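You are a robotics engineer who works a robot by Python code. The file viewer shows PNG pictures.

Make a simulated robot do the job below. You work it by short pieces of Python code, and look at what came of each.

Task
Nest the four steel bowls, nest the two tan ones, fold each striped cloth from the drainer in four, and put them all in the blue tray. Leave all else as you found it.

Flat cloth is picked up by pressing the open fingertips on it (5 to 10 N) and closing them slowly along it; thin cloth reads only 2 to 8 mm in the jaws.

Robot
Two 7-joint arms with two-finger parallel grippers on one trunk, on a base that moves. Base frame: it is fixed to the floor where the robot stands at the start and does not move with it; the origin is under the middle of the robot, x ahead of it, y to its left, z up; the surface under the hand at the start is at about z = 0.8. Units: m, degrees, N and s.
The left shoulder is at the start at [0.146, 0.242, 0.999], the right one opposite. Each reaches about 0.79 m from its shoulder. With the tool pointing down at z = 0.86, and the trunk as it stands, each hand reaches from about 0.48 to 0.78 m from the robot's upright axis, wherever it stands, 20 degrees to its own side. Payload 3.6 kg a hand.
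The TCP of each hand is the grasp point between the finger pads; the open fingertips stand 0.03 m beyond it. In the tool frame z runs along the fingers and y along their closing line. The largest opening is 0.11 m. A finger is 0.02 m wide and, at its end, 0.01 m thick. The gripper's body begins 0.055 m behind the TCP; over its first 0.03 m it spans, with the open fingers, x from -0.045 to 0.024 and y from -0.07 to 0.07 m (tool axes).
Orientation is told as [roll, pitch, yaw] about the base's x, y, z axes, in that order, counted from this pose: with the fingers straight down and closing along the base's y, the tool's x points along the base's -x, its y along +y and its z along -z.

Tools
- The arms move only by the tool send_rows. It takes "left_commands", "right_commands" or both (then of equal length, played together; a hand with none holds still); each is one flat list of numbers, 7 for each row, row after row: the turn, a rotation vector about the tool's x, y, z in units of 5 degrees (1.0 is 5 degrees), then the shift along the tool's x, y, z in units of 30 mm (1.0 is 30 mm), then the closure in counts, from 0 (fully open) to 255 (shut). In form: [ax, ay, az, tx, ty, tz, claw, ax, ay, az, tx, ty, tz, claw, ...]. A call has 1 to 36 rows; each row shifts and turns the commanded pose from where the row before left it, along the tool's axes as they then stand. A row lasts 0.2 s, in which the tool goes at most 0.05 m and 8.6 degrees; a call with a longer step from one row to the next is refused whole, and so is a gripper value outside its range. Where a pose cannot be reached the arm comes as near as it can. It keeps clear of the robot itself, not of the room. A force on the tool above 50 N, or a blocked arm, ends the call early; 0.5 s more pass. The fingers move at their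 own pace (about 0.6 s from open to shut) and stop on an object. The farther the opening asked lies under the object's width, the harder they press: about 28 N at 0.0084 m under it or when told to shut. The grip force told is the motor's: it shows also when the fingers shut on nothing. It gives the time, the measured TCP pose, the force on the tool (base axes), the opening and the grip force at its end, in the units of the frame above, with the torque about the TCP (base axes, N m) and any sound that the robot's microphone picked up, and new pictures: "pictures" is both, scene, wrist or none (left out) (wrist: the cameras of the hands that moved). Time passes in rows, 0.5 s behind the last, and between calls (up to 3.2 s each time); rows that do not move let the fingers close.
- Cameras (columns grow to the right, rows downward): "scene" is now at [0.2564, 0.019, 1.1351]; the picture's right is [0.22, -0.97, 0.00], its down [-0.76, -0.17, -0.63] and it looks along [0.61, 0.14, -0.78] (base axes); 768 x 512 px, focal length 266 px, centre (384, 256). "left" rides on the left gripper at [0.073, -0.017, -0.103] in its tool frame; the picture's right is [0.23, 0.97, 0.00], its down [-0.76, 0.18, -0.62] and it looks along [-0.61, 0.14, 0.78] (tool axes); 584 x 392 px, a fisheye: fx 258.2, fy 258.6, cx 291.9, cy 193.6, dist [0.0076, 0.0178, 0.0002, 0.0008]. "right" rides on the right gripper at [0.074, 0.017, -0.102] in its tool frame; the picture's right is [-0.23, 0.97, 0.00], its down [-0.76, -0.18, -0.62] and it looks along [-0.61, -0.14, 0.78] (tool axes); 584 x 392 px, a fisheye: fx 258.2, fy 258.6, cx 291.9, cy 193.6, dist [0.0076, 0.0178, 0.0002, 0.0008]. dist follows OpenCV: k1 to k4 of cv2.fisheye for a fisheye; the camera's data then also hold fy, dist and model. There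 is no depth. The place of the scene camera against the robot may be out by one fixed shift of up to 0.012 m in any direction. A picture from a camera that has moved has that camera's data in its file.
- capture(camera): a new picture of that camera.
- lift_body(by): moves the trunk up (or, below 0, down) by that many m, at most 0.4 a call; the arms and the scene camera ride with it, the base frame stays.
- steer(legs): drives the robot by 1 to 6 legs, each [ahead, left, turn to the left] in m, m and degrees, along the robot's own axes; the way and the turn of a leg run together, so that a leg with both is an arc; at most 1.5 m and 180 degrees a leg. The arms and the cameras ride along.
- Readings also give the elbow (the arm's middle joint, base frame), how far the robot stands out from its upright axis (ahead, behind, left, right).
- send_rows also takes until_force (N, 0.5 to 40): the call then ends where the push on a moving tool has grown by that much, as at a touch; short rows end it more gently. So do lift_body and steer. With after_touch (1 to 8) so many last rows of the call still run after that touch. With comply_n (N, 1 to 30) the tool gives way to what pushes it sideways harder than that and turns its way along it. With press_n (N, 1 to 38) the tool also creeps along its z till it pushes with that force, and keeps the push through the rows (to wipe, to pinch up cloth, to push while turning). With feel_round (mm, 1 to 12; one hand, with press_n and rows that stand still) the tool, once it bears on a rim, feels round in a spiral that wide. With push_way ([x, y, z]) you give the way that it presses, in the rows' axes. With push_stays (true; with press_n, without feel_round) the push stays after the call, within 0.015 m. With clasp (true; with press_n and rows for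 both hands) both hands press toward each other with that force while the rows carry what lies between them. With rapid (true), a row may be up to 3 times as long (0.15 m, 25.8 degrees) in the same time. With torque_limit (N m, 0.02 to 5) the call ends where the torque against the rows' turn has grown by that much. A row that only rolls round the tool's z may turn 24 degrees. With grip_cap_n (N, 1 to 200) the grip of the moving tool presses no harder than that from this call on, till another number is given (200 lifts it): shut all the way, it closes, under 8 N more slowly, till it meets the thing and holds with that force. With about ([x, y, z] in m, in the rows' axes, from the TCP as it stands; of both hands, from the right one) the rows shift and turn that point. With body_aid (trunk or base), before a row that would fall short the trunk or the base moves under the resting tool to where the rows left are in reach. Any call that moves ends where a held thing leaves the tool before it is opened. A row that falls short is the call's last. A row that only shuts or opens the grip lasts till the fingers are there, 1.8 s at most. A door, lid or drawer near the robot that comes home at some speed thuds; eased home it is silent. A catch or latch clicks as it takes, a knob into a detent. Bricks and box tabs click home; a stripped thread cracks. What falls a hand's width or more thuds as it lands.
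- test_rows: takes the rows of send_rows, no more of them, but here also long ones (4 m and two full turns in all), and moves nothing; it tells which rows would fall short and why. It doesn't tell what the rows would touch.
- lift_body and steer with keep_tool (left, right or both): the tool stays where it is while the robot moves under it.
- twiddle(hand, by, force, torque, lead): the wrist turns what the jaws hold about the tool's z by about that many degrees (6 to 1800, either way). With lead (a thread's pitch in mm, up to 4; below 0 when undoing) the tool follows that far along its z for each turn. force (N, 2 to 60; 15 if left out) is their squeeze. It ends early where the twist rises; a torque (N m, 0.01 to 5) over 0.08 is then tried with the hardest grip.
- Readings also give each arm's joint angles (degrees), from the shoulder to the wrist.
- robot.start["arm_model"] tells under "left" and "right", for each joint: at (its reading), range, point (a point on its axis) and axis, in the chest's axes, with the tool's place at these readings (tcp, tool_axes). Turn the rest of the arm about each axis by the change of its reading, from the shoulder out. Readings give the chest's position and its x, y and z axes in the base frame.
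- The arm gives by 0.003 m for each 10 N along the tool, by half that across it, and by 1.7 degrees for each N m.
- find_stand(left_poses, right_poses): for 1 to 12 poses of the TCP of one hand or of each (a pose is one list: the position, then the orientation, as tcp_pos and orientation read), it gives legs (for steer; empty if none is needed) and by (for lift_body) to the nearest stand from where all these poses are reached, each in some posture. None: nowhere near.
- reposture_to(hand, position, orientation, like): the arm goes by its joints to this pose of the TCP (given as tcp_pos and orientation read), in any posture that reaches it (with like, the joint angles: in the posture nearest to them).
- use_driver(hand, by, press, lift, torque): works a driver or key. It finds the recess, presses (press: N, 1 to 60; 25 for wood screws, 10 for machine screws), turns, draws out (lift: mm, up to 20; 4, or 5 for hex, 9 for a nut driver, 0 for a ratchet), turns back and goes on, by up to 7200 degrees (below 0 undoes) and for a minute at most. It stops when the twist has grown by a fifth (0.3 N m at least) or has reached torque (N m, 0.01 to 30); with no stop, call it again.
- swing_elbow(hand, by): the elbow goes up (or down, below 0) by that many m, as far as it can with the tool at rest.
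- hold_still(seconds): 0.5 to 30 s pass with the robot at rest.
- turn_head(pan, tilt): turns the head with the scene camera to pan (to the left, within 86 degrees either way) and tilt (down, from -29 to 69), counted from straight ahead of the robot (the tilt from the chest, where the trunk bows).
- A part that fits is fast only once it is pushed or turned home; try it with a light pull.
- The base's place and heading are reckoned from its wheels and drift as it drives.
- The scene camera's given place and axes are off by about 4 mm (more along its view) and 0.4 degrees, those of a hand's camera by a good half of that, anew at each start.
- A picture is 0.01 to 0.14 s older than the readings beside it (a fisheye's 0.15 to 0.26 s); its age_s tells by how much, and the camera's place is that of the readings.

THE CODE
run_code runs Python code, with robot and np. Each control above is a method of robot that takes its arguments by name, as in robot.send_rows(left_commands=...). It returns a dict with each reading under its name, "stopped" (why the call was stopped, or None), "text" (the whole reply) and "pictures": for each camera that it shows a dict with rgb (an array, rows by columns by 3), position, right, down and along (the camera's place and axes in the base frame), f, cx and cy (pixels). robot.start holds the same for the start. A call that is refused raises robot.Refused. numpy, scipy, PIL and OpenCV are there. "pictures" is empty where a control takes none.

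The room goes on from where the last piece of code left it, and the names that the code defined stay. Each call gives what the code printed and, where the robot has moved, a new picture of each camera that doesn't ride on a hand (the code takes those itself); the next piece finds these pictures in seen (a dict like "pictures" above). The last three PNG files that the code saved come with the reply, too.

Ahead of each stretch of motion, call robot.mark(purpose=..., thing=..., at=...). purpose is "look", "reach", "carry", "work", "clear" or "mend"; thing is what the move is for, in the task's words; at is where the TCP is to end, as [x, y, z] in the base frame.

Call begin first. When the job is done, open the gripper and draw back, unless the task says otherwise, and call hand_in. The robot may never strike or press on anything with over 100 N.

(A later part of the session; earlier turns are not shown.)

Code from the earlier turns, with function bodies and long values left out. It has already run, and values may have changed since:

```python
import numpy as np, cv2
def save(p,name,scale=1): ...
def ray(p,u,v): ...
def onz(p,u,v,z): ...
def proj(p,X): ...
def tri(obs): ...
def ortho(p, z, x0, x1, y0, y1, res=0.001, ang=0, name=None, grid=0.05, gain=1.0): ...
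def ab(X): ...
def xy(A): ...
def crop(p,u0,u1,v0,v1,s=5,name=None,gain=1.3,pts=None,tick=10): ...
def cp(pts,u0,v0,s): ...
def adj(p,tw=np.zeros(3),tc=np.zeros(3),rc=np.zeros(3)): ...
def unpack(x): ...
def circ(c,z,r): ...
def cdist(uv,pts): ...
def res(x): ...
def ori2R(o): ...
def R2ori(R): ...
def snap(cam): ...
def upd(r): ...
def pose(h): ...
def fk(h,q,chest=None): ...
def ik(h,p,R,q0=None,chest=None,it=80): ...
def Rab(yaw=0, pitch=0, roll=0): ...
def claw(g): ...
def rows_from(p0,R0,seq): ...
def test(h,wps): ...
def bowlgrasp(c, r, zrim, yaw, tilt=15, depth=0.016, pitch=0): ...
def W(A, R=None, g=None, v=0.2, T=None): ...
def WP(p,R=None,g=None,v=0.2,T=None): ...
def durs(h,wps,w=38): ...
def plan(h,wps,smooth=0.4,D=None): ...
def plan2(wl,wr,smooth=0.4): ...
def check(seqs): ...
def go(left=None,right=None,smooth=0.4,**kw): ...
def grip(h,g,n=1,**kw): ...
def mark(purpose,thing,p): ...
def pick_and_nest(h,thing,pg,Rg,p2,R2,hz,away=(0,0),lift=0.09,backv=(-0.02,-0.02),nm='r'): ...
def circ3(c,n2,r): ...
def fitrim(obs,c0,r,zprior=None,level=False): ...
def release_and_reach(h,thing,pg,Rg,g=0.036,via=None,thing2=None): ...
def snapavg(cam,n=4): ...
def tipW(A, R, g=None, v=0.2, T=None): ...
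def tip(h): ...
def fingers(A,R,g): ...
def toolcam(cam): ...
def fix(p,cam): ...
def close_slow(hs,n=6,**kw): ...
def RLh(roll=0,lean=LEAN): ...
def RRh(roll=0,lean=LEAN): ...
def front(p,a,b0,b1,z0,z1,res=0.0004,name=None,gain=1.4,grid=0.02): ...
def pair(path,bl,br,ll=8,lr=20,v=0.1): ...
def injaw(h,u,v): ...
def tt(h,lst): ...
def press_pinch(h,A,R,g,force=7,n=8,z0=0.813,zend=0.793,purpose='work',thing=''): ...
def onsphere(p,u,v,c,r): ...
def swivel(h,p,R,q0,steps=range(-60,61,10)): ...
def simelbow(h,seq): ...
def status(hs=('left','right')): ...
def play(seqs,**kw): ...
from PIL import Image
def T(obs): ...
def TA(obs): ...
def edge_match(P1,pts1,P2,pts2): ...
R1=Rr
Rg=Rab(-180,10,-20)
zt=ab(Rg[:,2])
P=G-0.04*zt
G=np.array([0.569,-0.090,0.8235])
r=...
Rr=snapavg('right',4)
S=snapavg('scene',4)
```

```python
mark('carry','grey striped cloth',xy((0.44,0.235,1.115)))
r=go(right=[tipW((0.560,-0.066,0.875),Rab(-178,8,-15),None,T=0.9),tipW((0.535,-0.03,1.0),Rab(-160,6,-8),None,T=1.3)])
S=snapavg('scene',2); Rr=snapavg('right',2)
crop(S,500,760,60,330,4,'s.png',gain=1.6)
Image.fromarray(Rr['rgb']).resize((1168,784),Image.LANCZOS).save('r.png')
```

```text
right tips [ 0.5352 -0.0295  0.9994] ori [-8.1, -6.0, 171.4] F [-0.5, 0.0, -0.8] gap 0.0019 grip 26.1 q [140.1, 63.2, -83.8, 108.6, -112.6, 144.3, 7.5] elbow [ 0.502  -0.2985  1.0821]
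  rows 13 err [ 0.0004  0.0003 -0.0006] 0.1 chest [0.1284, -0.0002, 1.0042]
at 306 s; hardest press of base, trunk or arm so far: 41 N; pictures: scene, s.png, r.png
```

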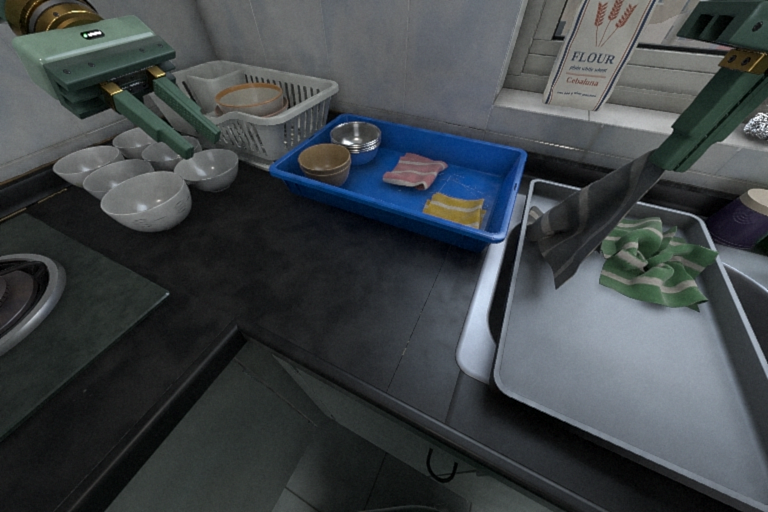

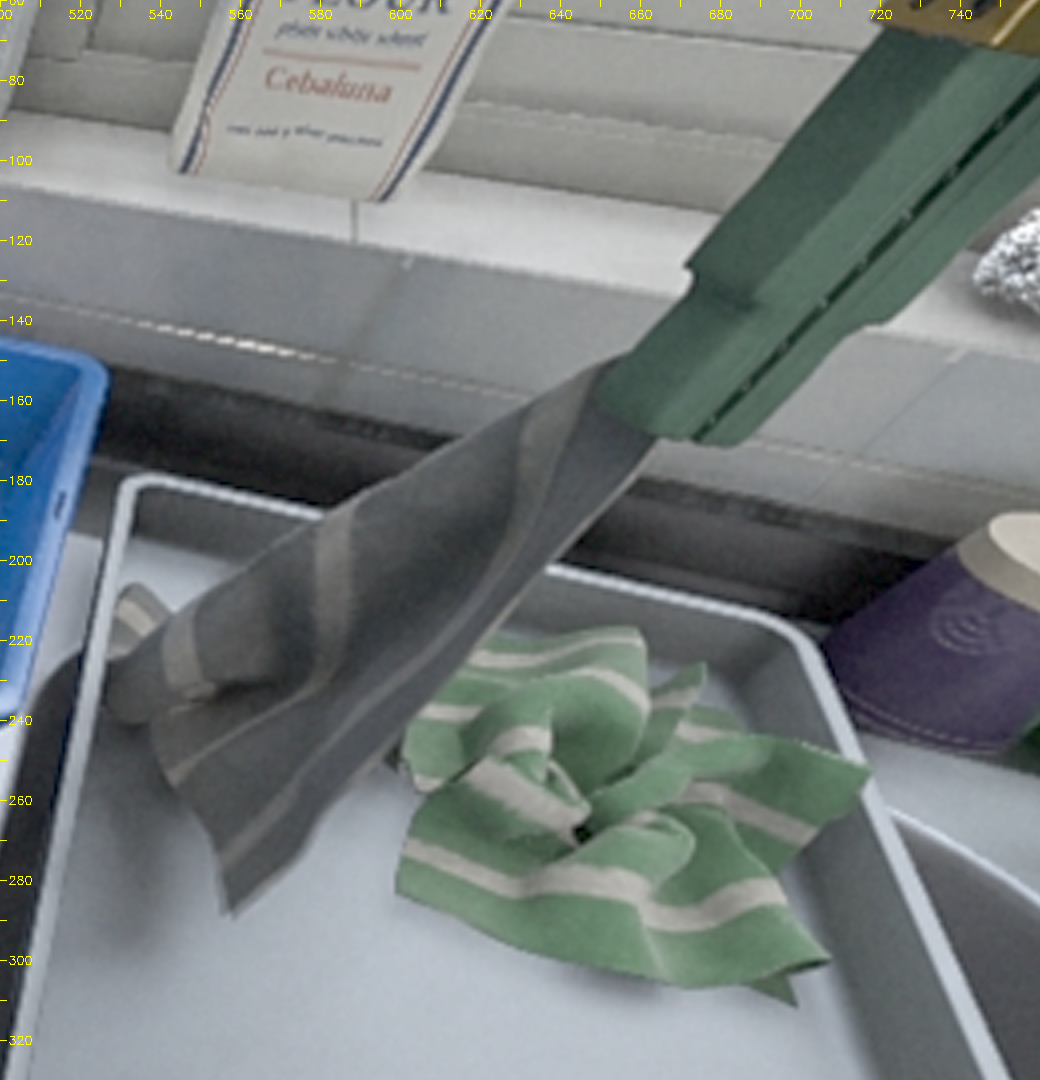

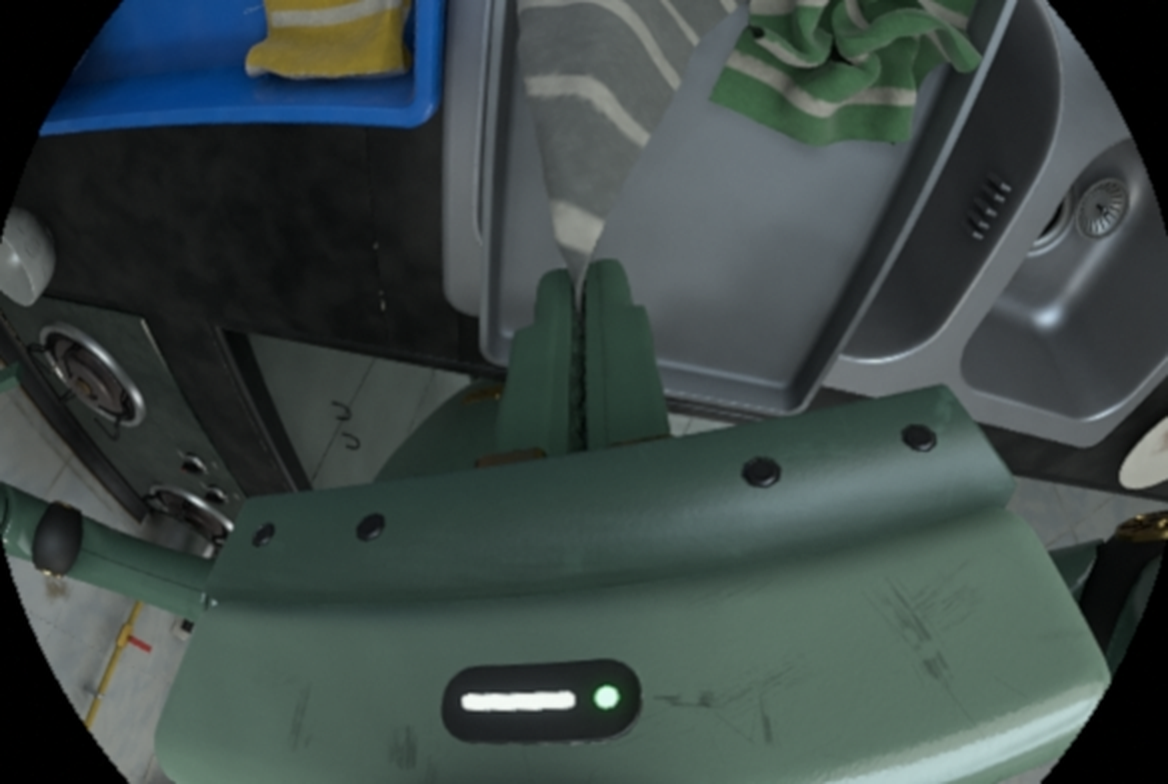

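```python
wr=[tipW((0.49,0.06,1.085),Rab(-130,4,0),None,T=1.5),tipW((0.455,0.17,1.118),Rab(-100,8,0),None,T=1.4),tipW((0.45,0.232,1.118),Rab(-86,12,0),None,T=1.5)]
wl=[tipW((0.409,0.421,0.975),Rab(90,-50),0.03,T=1.5),tipW((0.41,0.385,0.965),Rab(88,-66),0.034,T=2.9)]
print(tt('right',[((0.49,0.06,1.085),Rab(-130,4,0)),((0.455,0.17,1.118),Rab(-100,8,0)),((0.45,0.232,1.118),Rab(-86,12,0))]))
mark('carry','grey striped cloth',xy((0.45,0.232,1.118)))
r=go(left=wl,right=wr)
```

```text
every row is in reach
left tips [0.4105 0.3852 0.9653] ori [-0.3, 65.9, 58.2] F [0.3, -0.4, 0.1] gap 0.0344 grip 0.0 q [110.3, 42.4, -77.8, 75.1, -65.4, 115.0, -117.6] elbow [0.1323 0.5702 1.0009]
right tips [0.4501 0.2323 1.1172] ori [0.0, -12.0, -115.6] F [-0.3, 0.1, -0.3] gap 0.0019 grip 26.1 q [163.5, -6.5, -115.3, 48.9, -104.8, 159.2, -84.3] elbow [0.3865 0.0116 1.2341]
  rows 24 err [ 0.0006 -0.0001  0.0003] 0.2 chest [0.1285, 0.0001, 1.0041]
  rows 24 err [ 0.0002  0.0002 -0.0008] 0.1 chest [0.1285, 0.0001, 1.0041]
at 312 s; hardest press of base, trunk or arm so far: 41 N; pictures: scene
```

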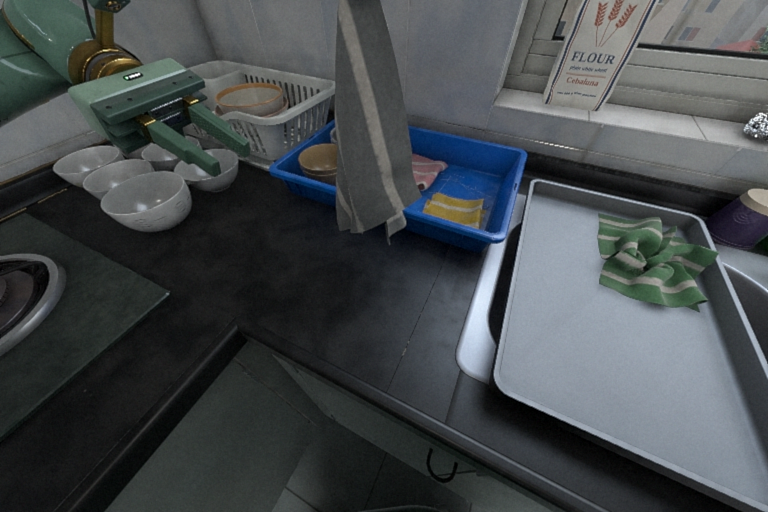

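```python
S=snapavg('scene',3); L=snapavg('left',3); Rr=snapavg('right',3)
crop(S,260,430,0,280,4,'s.png',gain=1.9)
crop(L,200,380,0,200,5,'l.png',gain=1.9)
crop(Rr,180,380,0,190,5,'r.png',gain=1.9)
```

```text
at 314 s; hardest press of base, trunk or arm so far: 41 N; pictures: s.png, l.png, r.png
```

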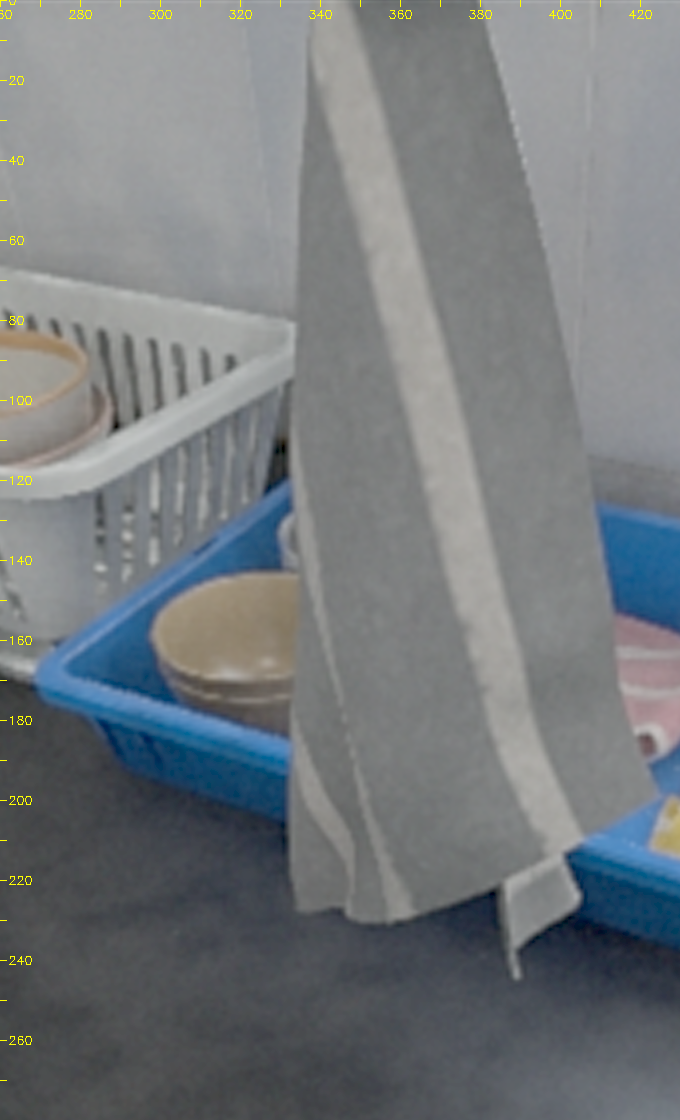

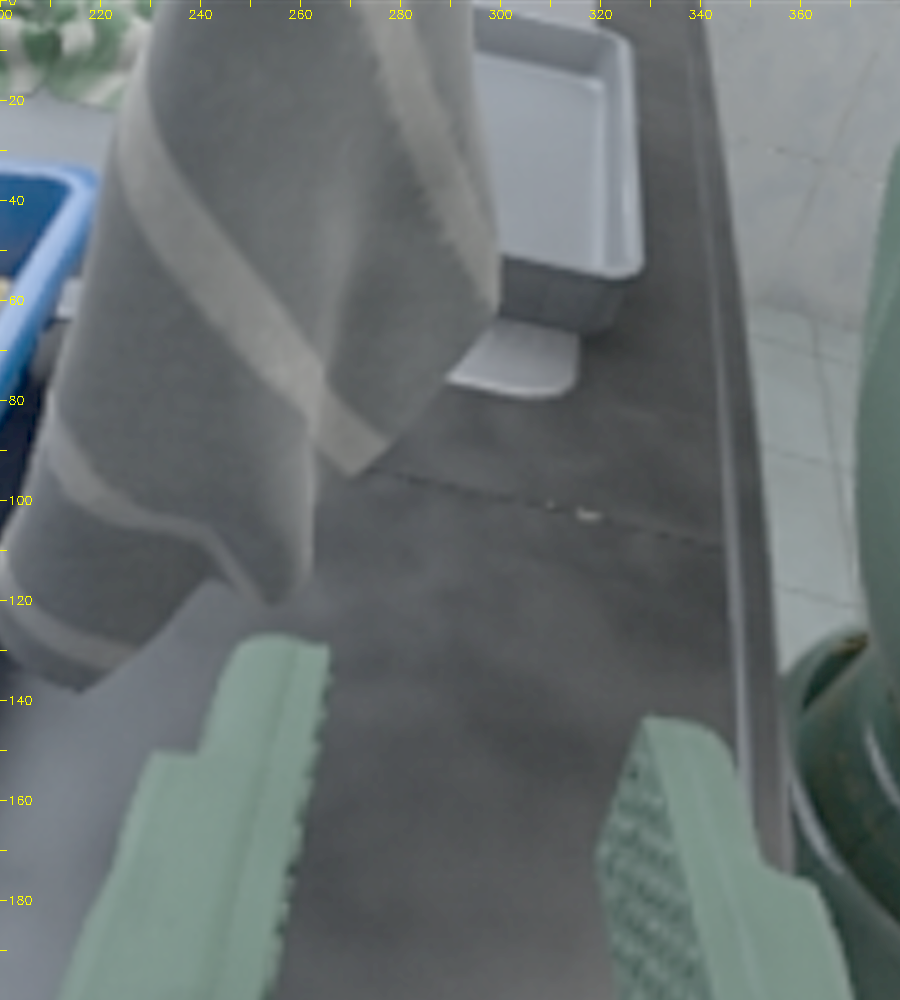

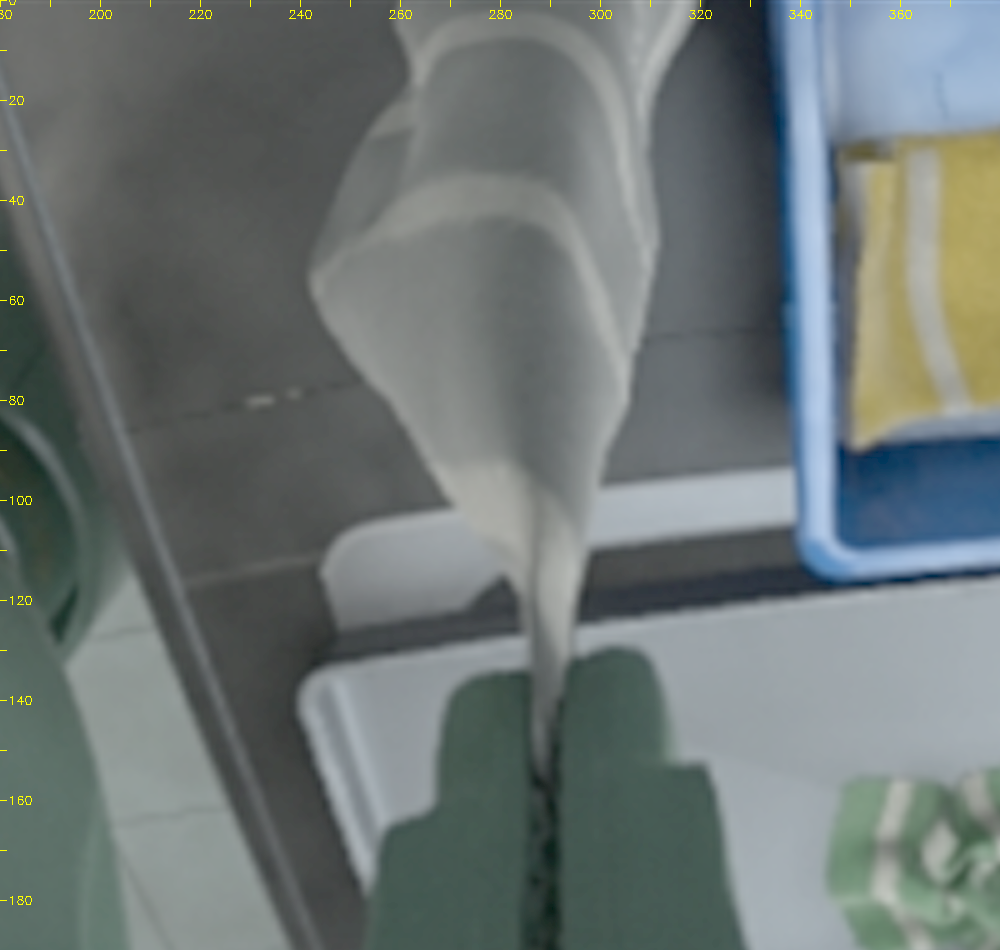

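```python
A=(0.45,0.232,1.118)
print(tt('right',[(A,Rab(-88,-36,0))]))
mark('work','grey striped cloth',xy(A))
r=go(right=[tipW(A,Rab(-88,-36,0),None,T=2.8)])
```

```text
every row is in reach
right tips [0.4507 0.2323 1.1188] ori [0.2, 36.1, -117.4] F [-0.3, -0.8, -0.7] gap 0.0019 grip 26.6 q [135.4, 28.1, -62.0, 98.3, -105.7, 107.9, -15.4] elbow [ 0.5298 -0.1206  1.128 ]
  rows 16 err [ 0.0006 -0.0001  0.0007] 0.2 chest [0.1289, 0.0001, 1.0031]
at 317 s; hardest press of base, trunk or arm so far: 41 N; pictures: scene
```

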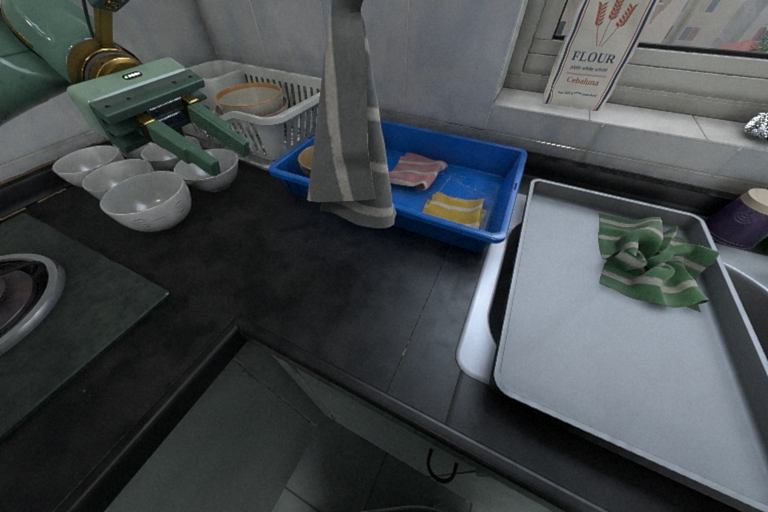

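```python
S=snapavg('scene',3); L=snapavg('left',3); Rr=snapavg('right',3)
crop(S,270,440,0,280,4,'s.png',gain=1.9)
crop(L,180,360,0,200,5,'l.png',gain=1.9)
crop(Rr,180,380,0,190,5,'r.png',gain=1.9)
```

```text
at 319 s; hardest press of base, trunk or arm so far: 41 N; pictures: s.png, l.png, r.png
```

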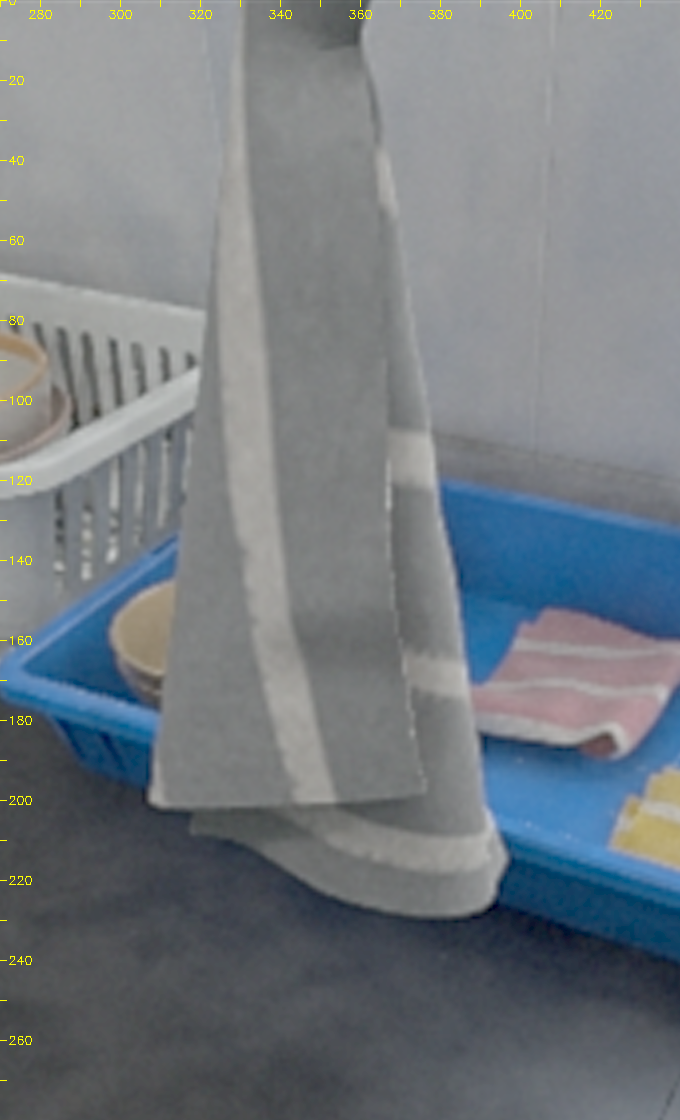

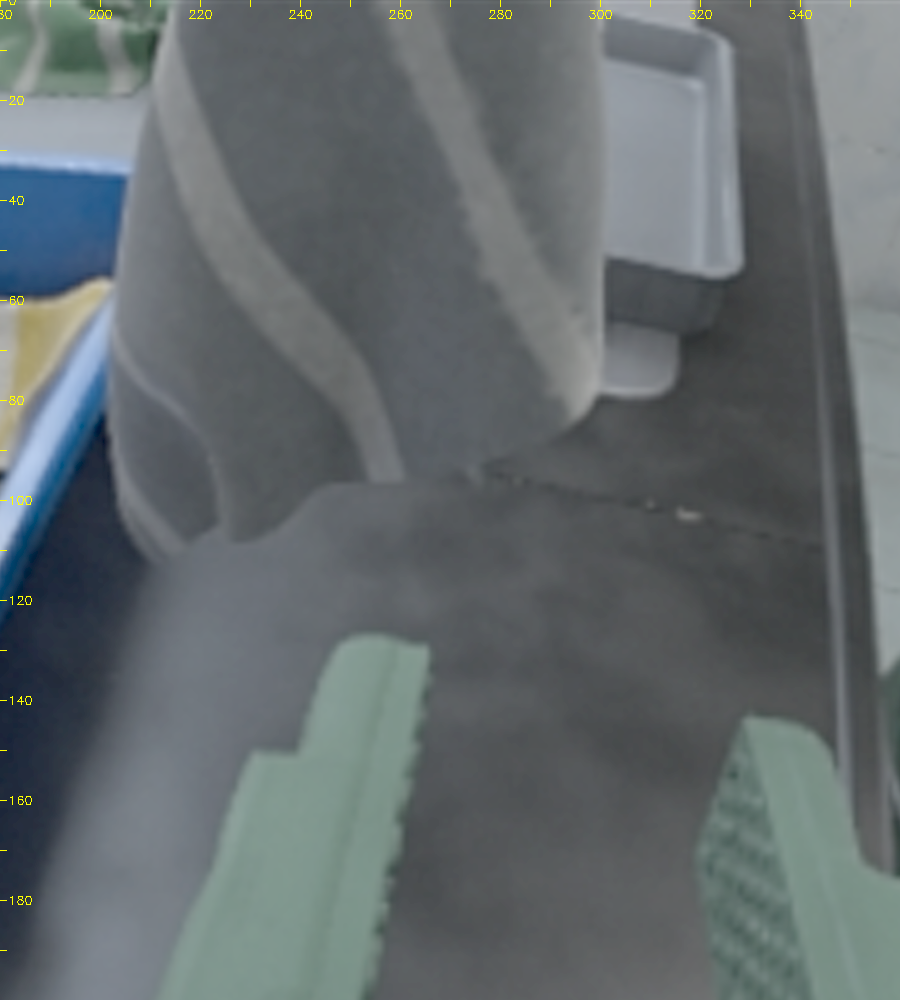

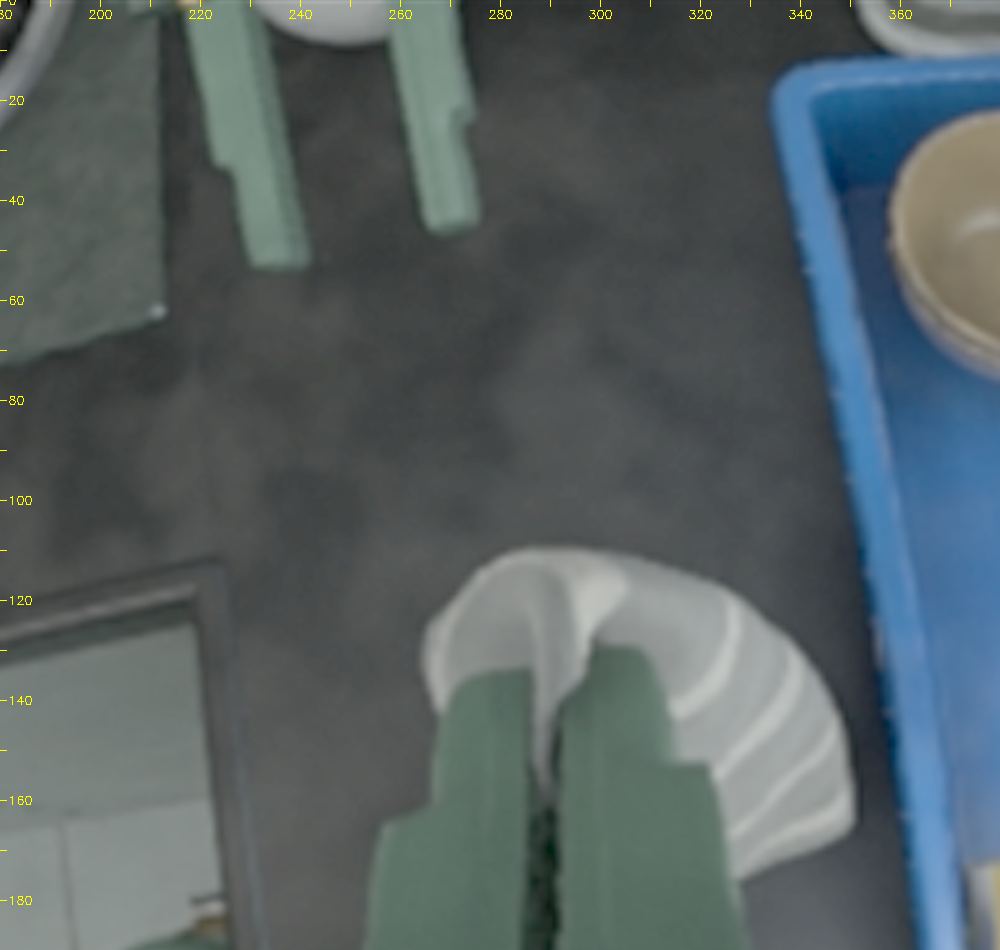

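```python
print([j['range'] for j in robot.start['arm_model']['right']['joints']] if 'joints' in robot.start['arm_model']['right'] else robot.start['arm_model']['right'].keys())
for A,yw,pt in (((0.45,0.16,1.115),-85,42),((0.45,0.16,1.115),-60,42),((0.45,0.12,1.115),-85,42),((0.45,0.16,1.115),-40,42),((0.45,0.2,1.115),-20,40),((0.47,0.2,1.115),0,40),((0.45,0.16,1.10),-85,35)):
    print(A,yw,pt,str(tt('right',[(((A[0]+0.45)/2,(A[1]+0.232)/2,1.115),Rab((yw-88)/2,0)),(A,Rab(yw,pt))]))[:420]);print()
```

```text
dict_keys(['at', 'range', 'point', 'axis', 'slides', 'tcp', 'tool_axes'])
(0.45, 0.16, 1.115) -85 42 right hand would fall short: row 2 (row 2: joint 1, 6 at its end (1 is at the shoulder); short by 0.008 m and 21.0 degrees; the last pose is in reach with the trunk moved by 0.1 m; with body_aid the robot looks for a place from which the rows are in reach)

(0.45, 0.16, 1.115) -60 42 right hand would fall short: row 2 (row 2: joint 1, 6 at its end (1 is at the shoulder); short by 0.008 m and 16.0 degrees; the last pose is in reach with the trunk moved by 0.05 m; with body_aid the robot looks for a place from which the rows are in reach)

(0.45, 0.12, 1.115) -85 42 right hand would fall short: row 2 (row 2: joint 1, 6 at its end (1 is at the shoulder); short by 0.018 m and 21.0 degrees; the last pose is in reach with the trunk moved by 0.05 m; with body_aid the robot looks for a place from which the rows are in reach)

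(0.45, 0.16, 1.115) -40 42 right hand would fall short: row 2 (row 2: joint 1, 6 at its end (1 is at the shoulder); short by 0.005 m and 8.0 degrees; the last pose is in reach with the trunk moved by 0.05 m; with body_aid the robot looks for a place from which the rows are in reach)

(0.45, 0.2, 1.115) -20 40 every row is in reach

(0.47, 0.2, 1.115) 0 40 every row is in reach

(0.45, 0.16, 1.1) -85 35 right hand would fall short: row 2 (row 2: joint 1, 6 at its end (1 is at the shoulder); short by 0.007 m and 11.0 degrees; the last pose is in reach with the trunk moved by 0.05 m; with body_aid the robot looks for a place from which the rows are in reach)
at 319 s; hardest press of base, trunk or arm so far: 41 N; pictures: scene
```

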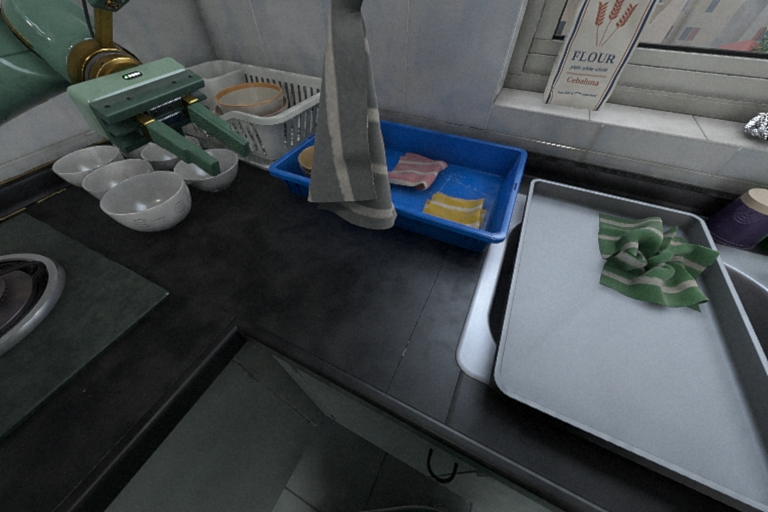

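```python
mark('work','grey striped cloth',xy((0.45,0.232,1.118)))
r=robot.lift_body(by=0.1,keep_tool='both'); upd(r)
print(r['text'][:1500])
status()
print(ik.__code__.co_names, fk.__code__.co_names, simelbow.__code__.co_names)
```

```text
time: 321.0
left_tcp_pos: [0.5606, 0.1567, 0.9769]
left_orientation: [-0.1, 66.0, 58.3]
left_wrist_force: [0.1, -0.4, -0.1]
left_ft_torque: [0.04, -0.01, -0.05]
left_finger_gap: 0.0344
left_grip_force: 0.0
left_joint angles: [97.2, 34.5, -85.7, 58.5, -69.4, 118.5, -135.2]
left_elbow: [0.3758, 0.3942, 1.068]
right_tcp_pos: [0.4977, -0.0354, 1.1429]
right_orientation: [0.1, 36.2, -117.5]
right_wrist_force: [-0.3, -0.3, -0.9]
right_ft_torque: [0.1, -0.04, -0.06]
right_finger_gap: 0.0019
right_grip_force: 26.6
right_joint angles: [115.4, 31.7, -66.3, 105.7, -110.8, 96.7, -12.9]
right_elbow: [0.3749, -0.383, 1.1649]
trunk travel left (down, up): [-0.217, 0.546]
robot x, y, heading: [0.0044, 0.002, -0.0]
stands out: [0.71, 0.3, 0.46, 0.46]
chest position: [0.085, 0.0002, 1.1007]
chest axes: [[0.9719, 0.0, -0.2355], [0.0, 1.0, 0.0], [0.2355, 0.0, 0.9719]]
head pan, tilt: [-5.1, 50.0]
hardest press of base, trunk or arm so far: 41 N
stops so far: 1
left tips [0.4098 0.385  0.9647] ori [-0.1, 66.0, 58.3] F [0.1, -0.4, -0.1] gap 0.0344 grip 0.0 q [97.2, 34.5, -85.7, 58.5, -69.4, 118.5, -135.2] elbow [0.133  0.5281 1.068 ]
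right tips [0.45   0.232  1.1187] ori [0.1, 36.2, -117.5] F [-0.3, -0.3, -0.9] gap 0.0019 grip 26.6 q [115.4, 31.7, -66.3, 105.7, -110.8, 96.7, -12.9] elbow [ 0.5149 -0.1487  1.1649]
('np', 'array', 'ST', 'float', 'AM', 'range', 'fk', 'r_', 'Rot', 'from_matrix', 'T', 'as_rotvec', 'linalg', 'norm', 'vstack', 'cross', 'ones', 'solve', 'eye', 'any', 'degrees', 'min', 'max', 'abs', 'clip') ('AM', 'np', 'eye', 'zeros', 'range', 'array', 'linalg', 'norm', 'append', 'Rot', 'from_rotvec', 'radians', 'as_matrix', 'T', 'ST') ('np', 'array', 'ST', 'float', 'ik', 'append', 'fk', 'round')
at 321 s; hardest press of base, trunk or arm so far: 41 N; pictures: scene
```

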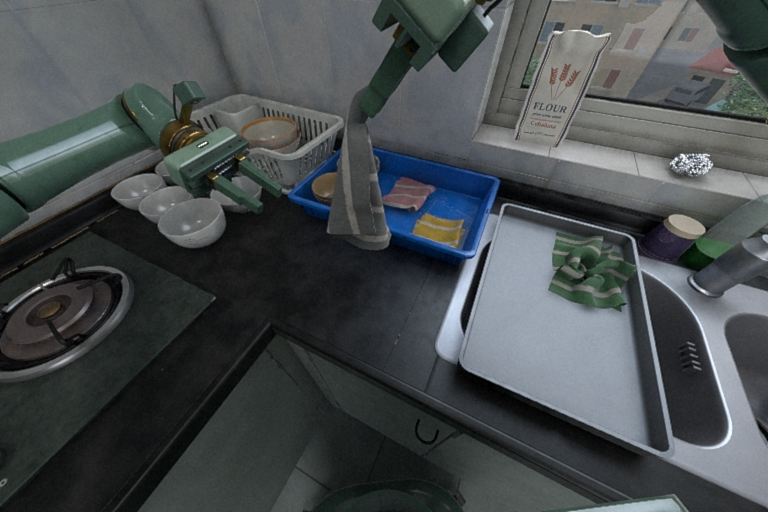

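```python
for A,yw,pt in (((0.45,0.16,1.115),-85,42),((0.45,0.18,1.115),-75,42),((0.44,0.17,1.115),-80,45),((0.44,0.2,1.115),-70,40),((0.44,0.14,1.115),-80,48)):
    print(A,yw,pt,str(tt('right',[(((A[0]+0.45)/2,(A[1]+0.232)/2,1.115),Rab((yw-88)/2,0)),(A,Rab(yw,pt))]))[:420]);print()
print(robot.start['arm_model']['right']['range'])
```

```text
(0.45, 0.16, 1.115) -85 42 every row is in reach

(0.45, 0.18, 1.115) -75 42 every row is in reach

(0.44, 0.17, 1.115) -80 45 every row is in reach

(0.44, 0.2, 1.115) -70 40 every row is in reach

(0.44, 0.14, 1.115) -80 48 every row is in reach

[[-66.0, 170.0], [-23.0, 147.0], [-147.0, 147.0], [2.0, 144.0], [-164.0, 164.0], [-164.0, 164.0], [-172.0, 172.0]]
at 321 s; hardest press of base, trunk or arm so far: 41 N; pictures: scene
```

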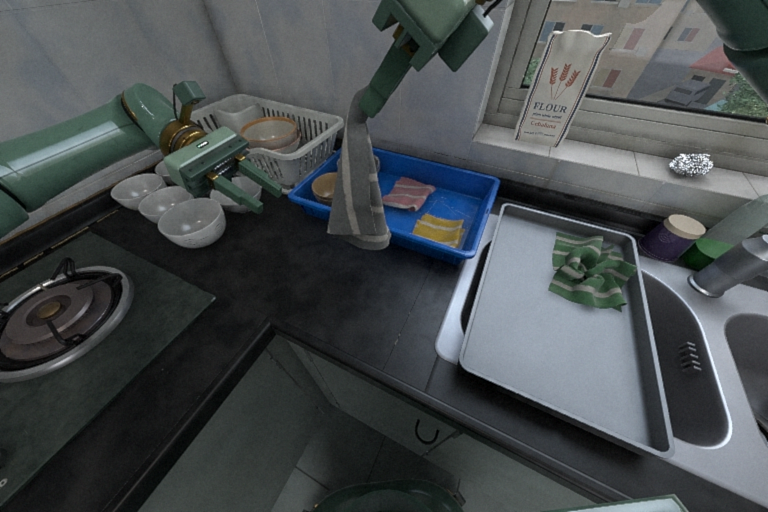

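```python
A=(0.44,0.17,1.115)
mark('work','grey striped cloth',xy(A))
r=go(right=[tipW(A,Rab(-80,44,0),None,T=3.6)])
```

```text
right tips [0.4399 0.1704 1.1151] ori [0.3, -44.2, -109.4] F [-0.2, 0.5, 0.2] gap 0.0019 grip 26.3 q [153.9, -19.6, -140.8, 59.7, -105.8, 162.6, -102.5] elbow [0.3245 0.0457 1.303 ]
  rows 20 err [-0.      0.0006  0.    ] 0.4 chest [0.0853, 0.0004, 1.1007]
at 326 s; hardest press of base, trunk or arm so far: 41 N; pictures: scene
```

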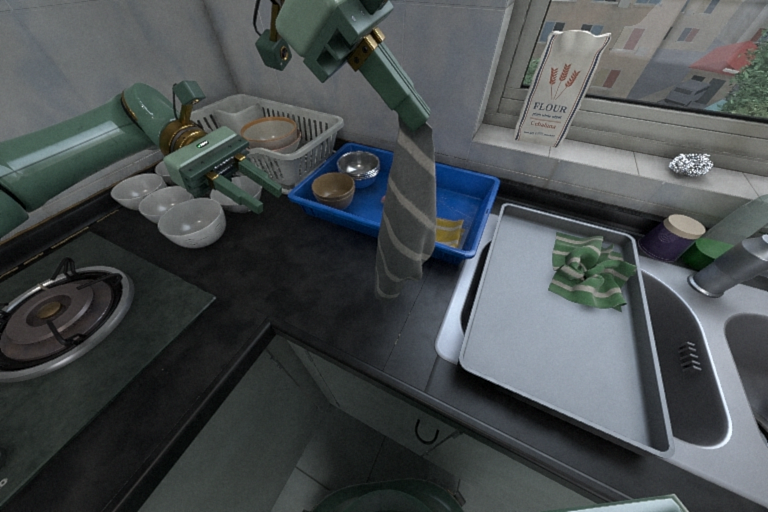

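```python
S=snapavg('scene',3); L=snapavg('left',3); Rr=snapavg('right',3)
crop(S,320,470,80,300,5,'s.png',gain=1.9)
crop(L,200,360,0,150,6,'l.png',gain=1.9)
crop(Rr,180,380,0,190,5,'r.png',gain=1.9)
```

```text
at 331 s; hardest press of base, trunk or arm so far: 41 N; pictures: s.png, l.png, r.png
```

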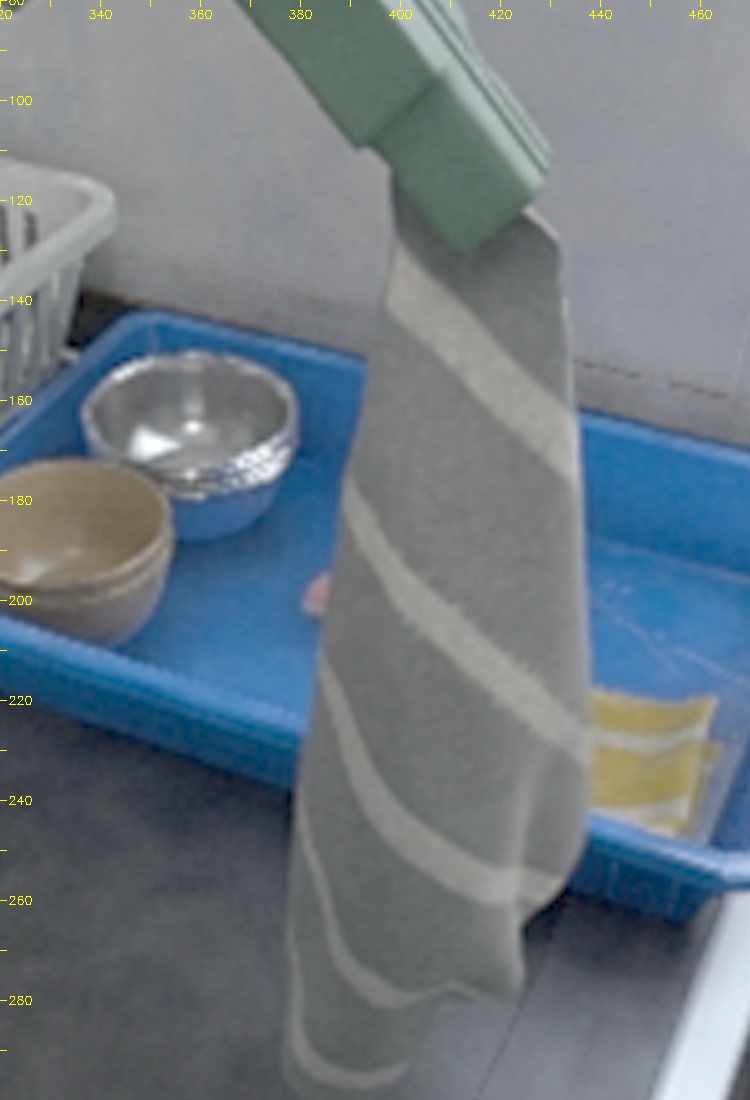

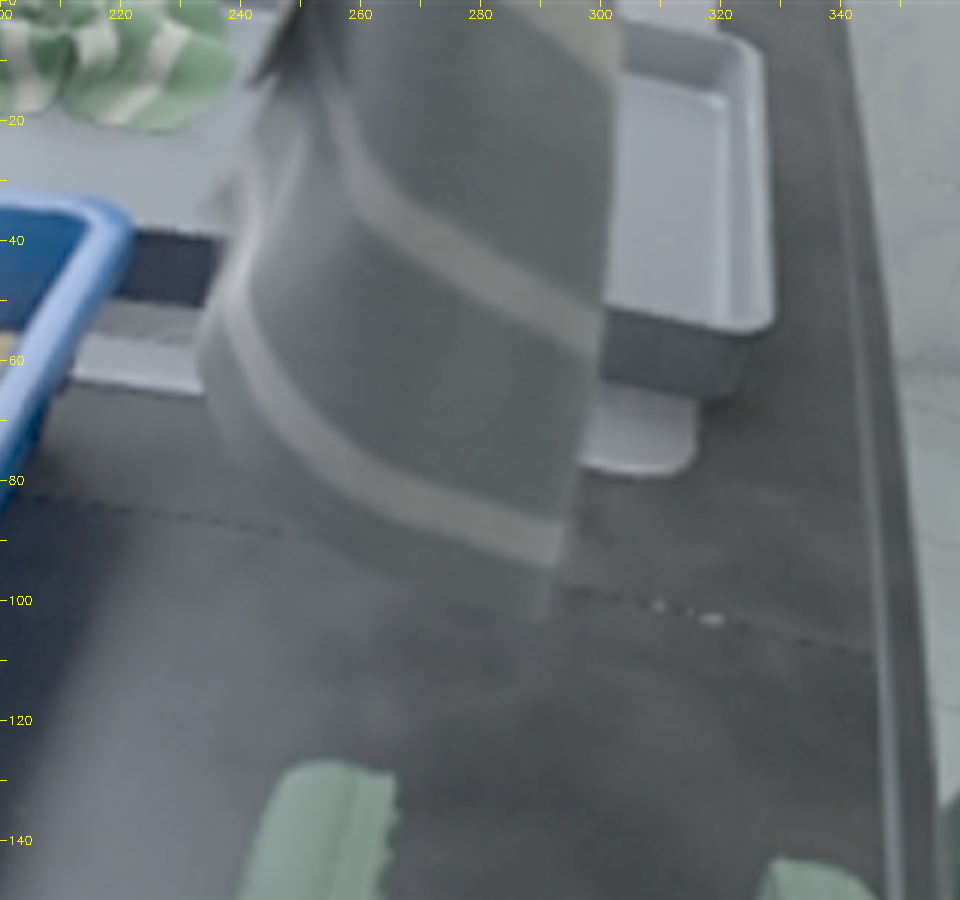

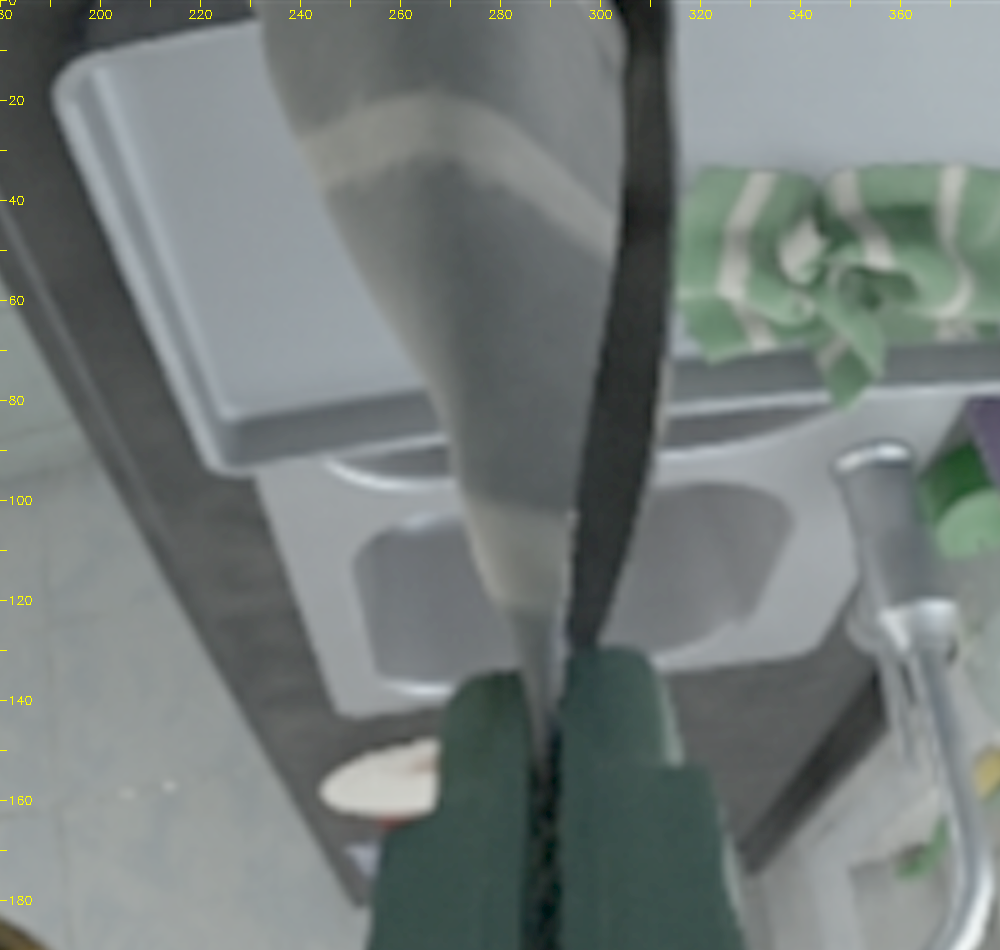

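```python
S=snapavg('scene',3); L=snapavg('left',5); Rr=snapavg('right',3)
crop(L,210,320,0,120,8,'l.png',gain=2.3)
for r_ in (0.2,0.21,0.22,0.23): print(r_,onsphere(L,233,38,tip('right'),r_), onsphere(L,242,12,tip('right'),r_-0.04))
TA([(S,397,298),(L,290,103)])
for A,yw,pt in (((0.46,0.2,1.115),10,44),((0.46,0.22,1.115),10,44),((0.46,0.22,1.115),0,44),((0.46,0.22,1.115),-15,52),((0.46,0.22,1.115),20,44)):
    print(A,yw,pt,str(tt('right',[(((A[0]+0.44)/2,(A[1]+0.17)/2,1.115),Rab((yw-80)/2,44)),(A,Rab(yw,pt))]))[:420]);print()
```

```text
0.2 [0.4835 0.1982 0.9219] [0.4732 0.2151 0.9651]
0.21 [0.4871 0.1789 0.9106] [0.4785 0.1817 0.9499]
0.22 [0.4902 0.1625 0.9011] [0.4819 0.1606 0.9403]
0.23 [0.4929 0.1477 0.8924] [0.4846 0.1433 0.9324]
[0.4021 0.1752 0.8181] [[-3.9, 3.6], [-4.3, -4.4]]
(0.46, 0.2, 1.115) 10 44 every row is in reach

(0.46, 0.22, 1.115) 10 44 every row is in reach

(0.46, 0.22, 1.115) 0 44 every row is in reach

(0.46, 0.22, 1.115) -15 52 every row is in reach

(0.46, 0.22, 1.115) 20 44 every row is in reach
at 331 s; hardest press of base, trunk or arm so far: 41 N; pictures: scene, l.png
```

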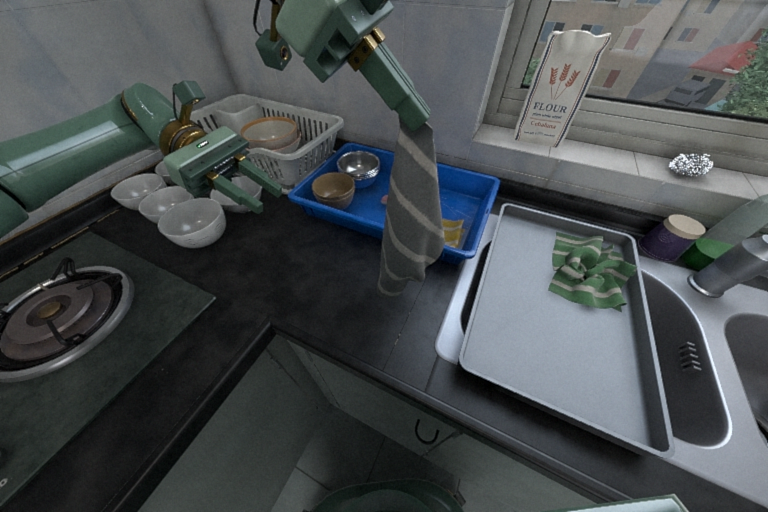

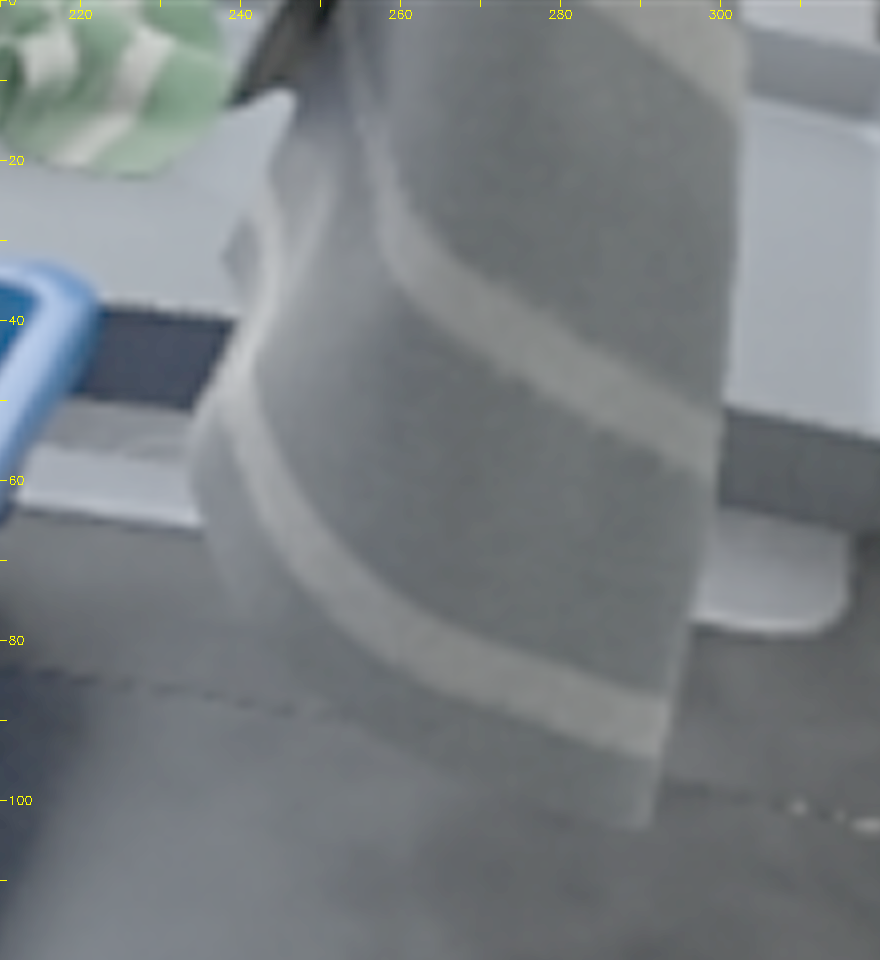

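```python
A=(0.455,0.22,1.13)
print(tt('right',[((0.45,0.2,1.125),Rab(-32,44)),(A,Rab(16,44))]))
mark('work','grey striped cloth',xy(A))
r=go(right=[tipW((0.45,0.2,1.125),Rab(-32,44,0),None,T=2.3),tipW(A,Rab(16,44,0),None,T=2.5)])
```

```text
every row is in reach
right tips [0.4553 0.2193 1.1296] ori [-0.2, -43.8, -13.8] F [-0.3, 0.1, 0.0] gap 0.0019 grip 26.1 q [151.9, 12.2, -101.8, 108.1, -121.1, 106.5, -108.7] elbow [ 0.4102 -0.0896  1.3282]
  rows 26 err [ 0.     -0.0006 -0.0003] 0.5 chest [0.084, 0.0002, 1.1039]
at 337 s; hardest press of base, trunk or arm so far: 41 N; pictures: scene
```

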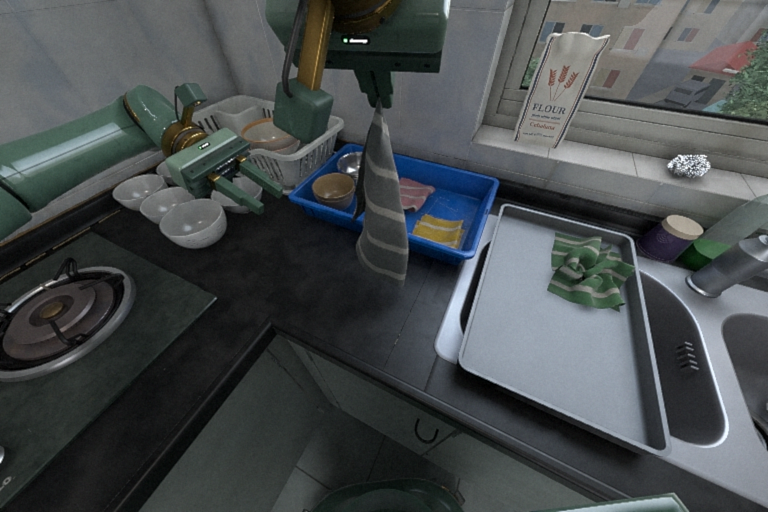

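```python
S=snapavg('scene',3); L=snapavg('left',4)
crop(S,290,440,100,320,5,'s.png',gain=2.1)
crop(L,200,360,0,150,6,'l.png',gain=2.1)
```

```text
at 337 s; hardest press of base, trunk or arm so far: 41 N; pictures: s.png, l.png
```

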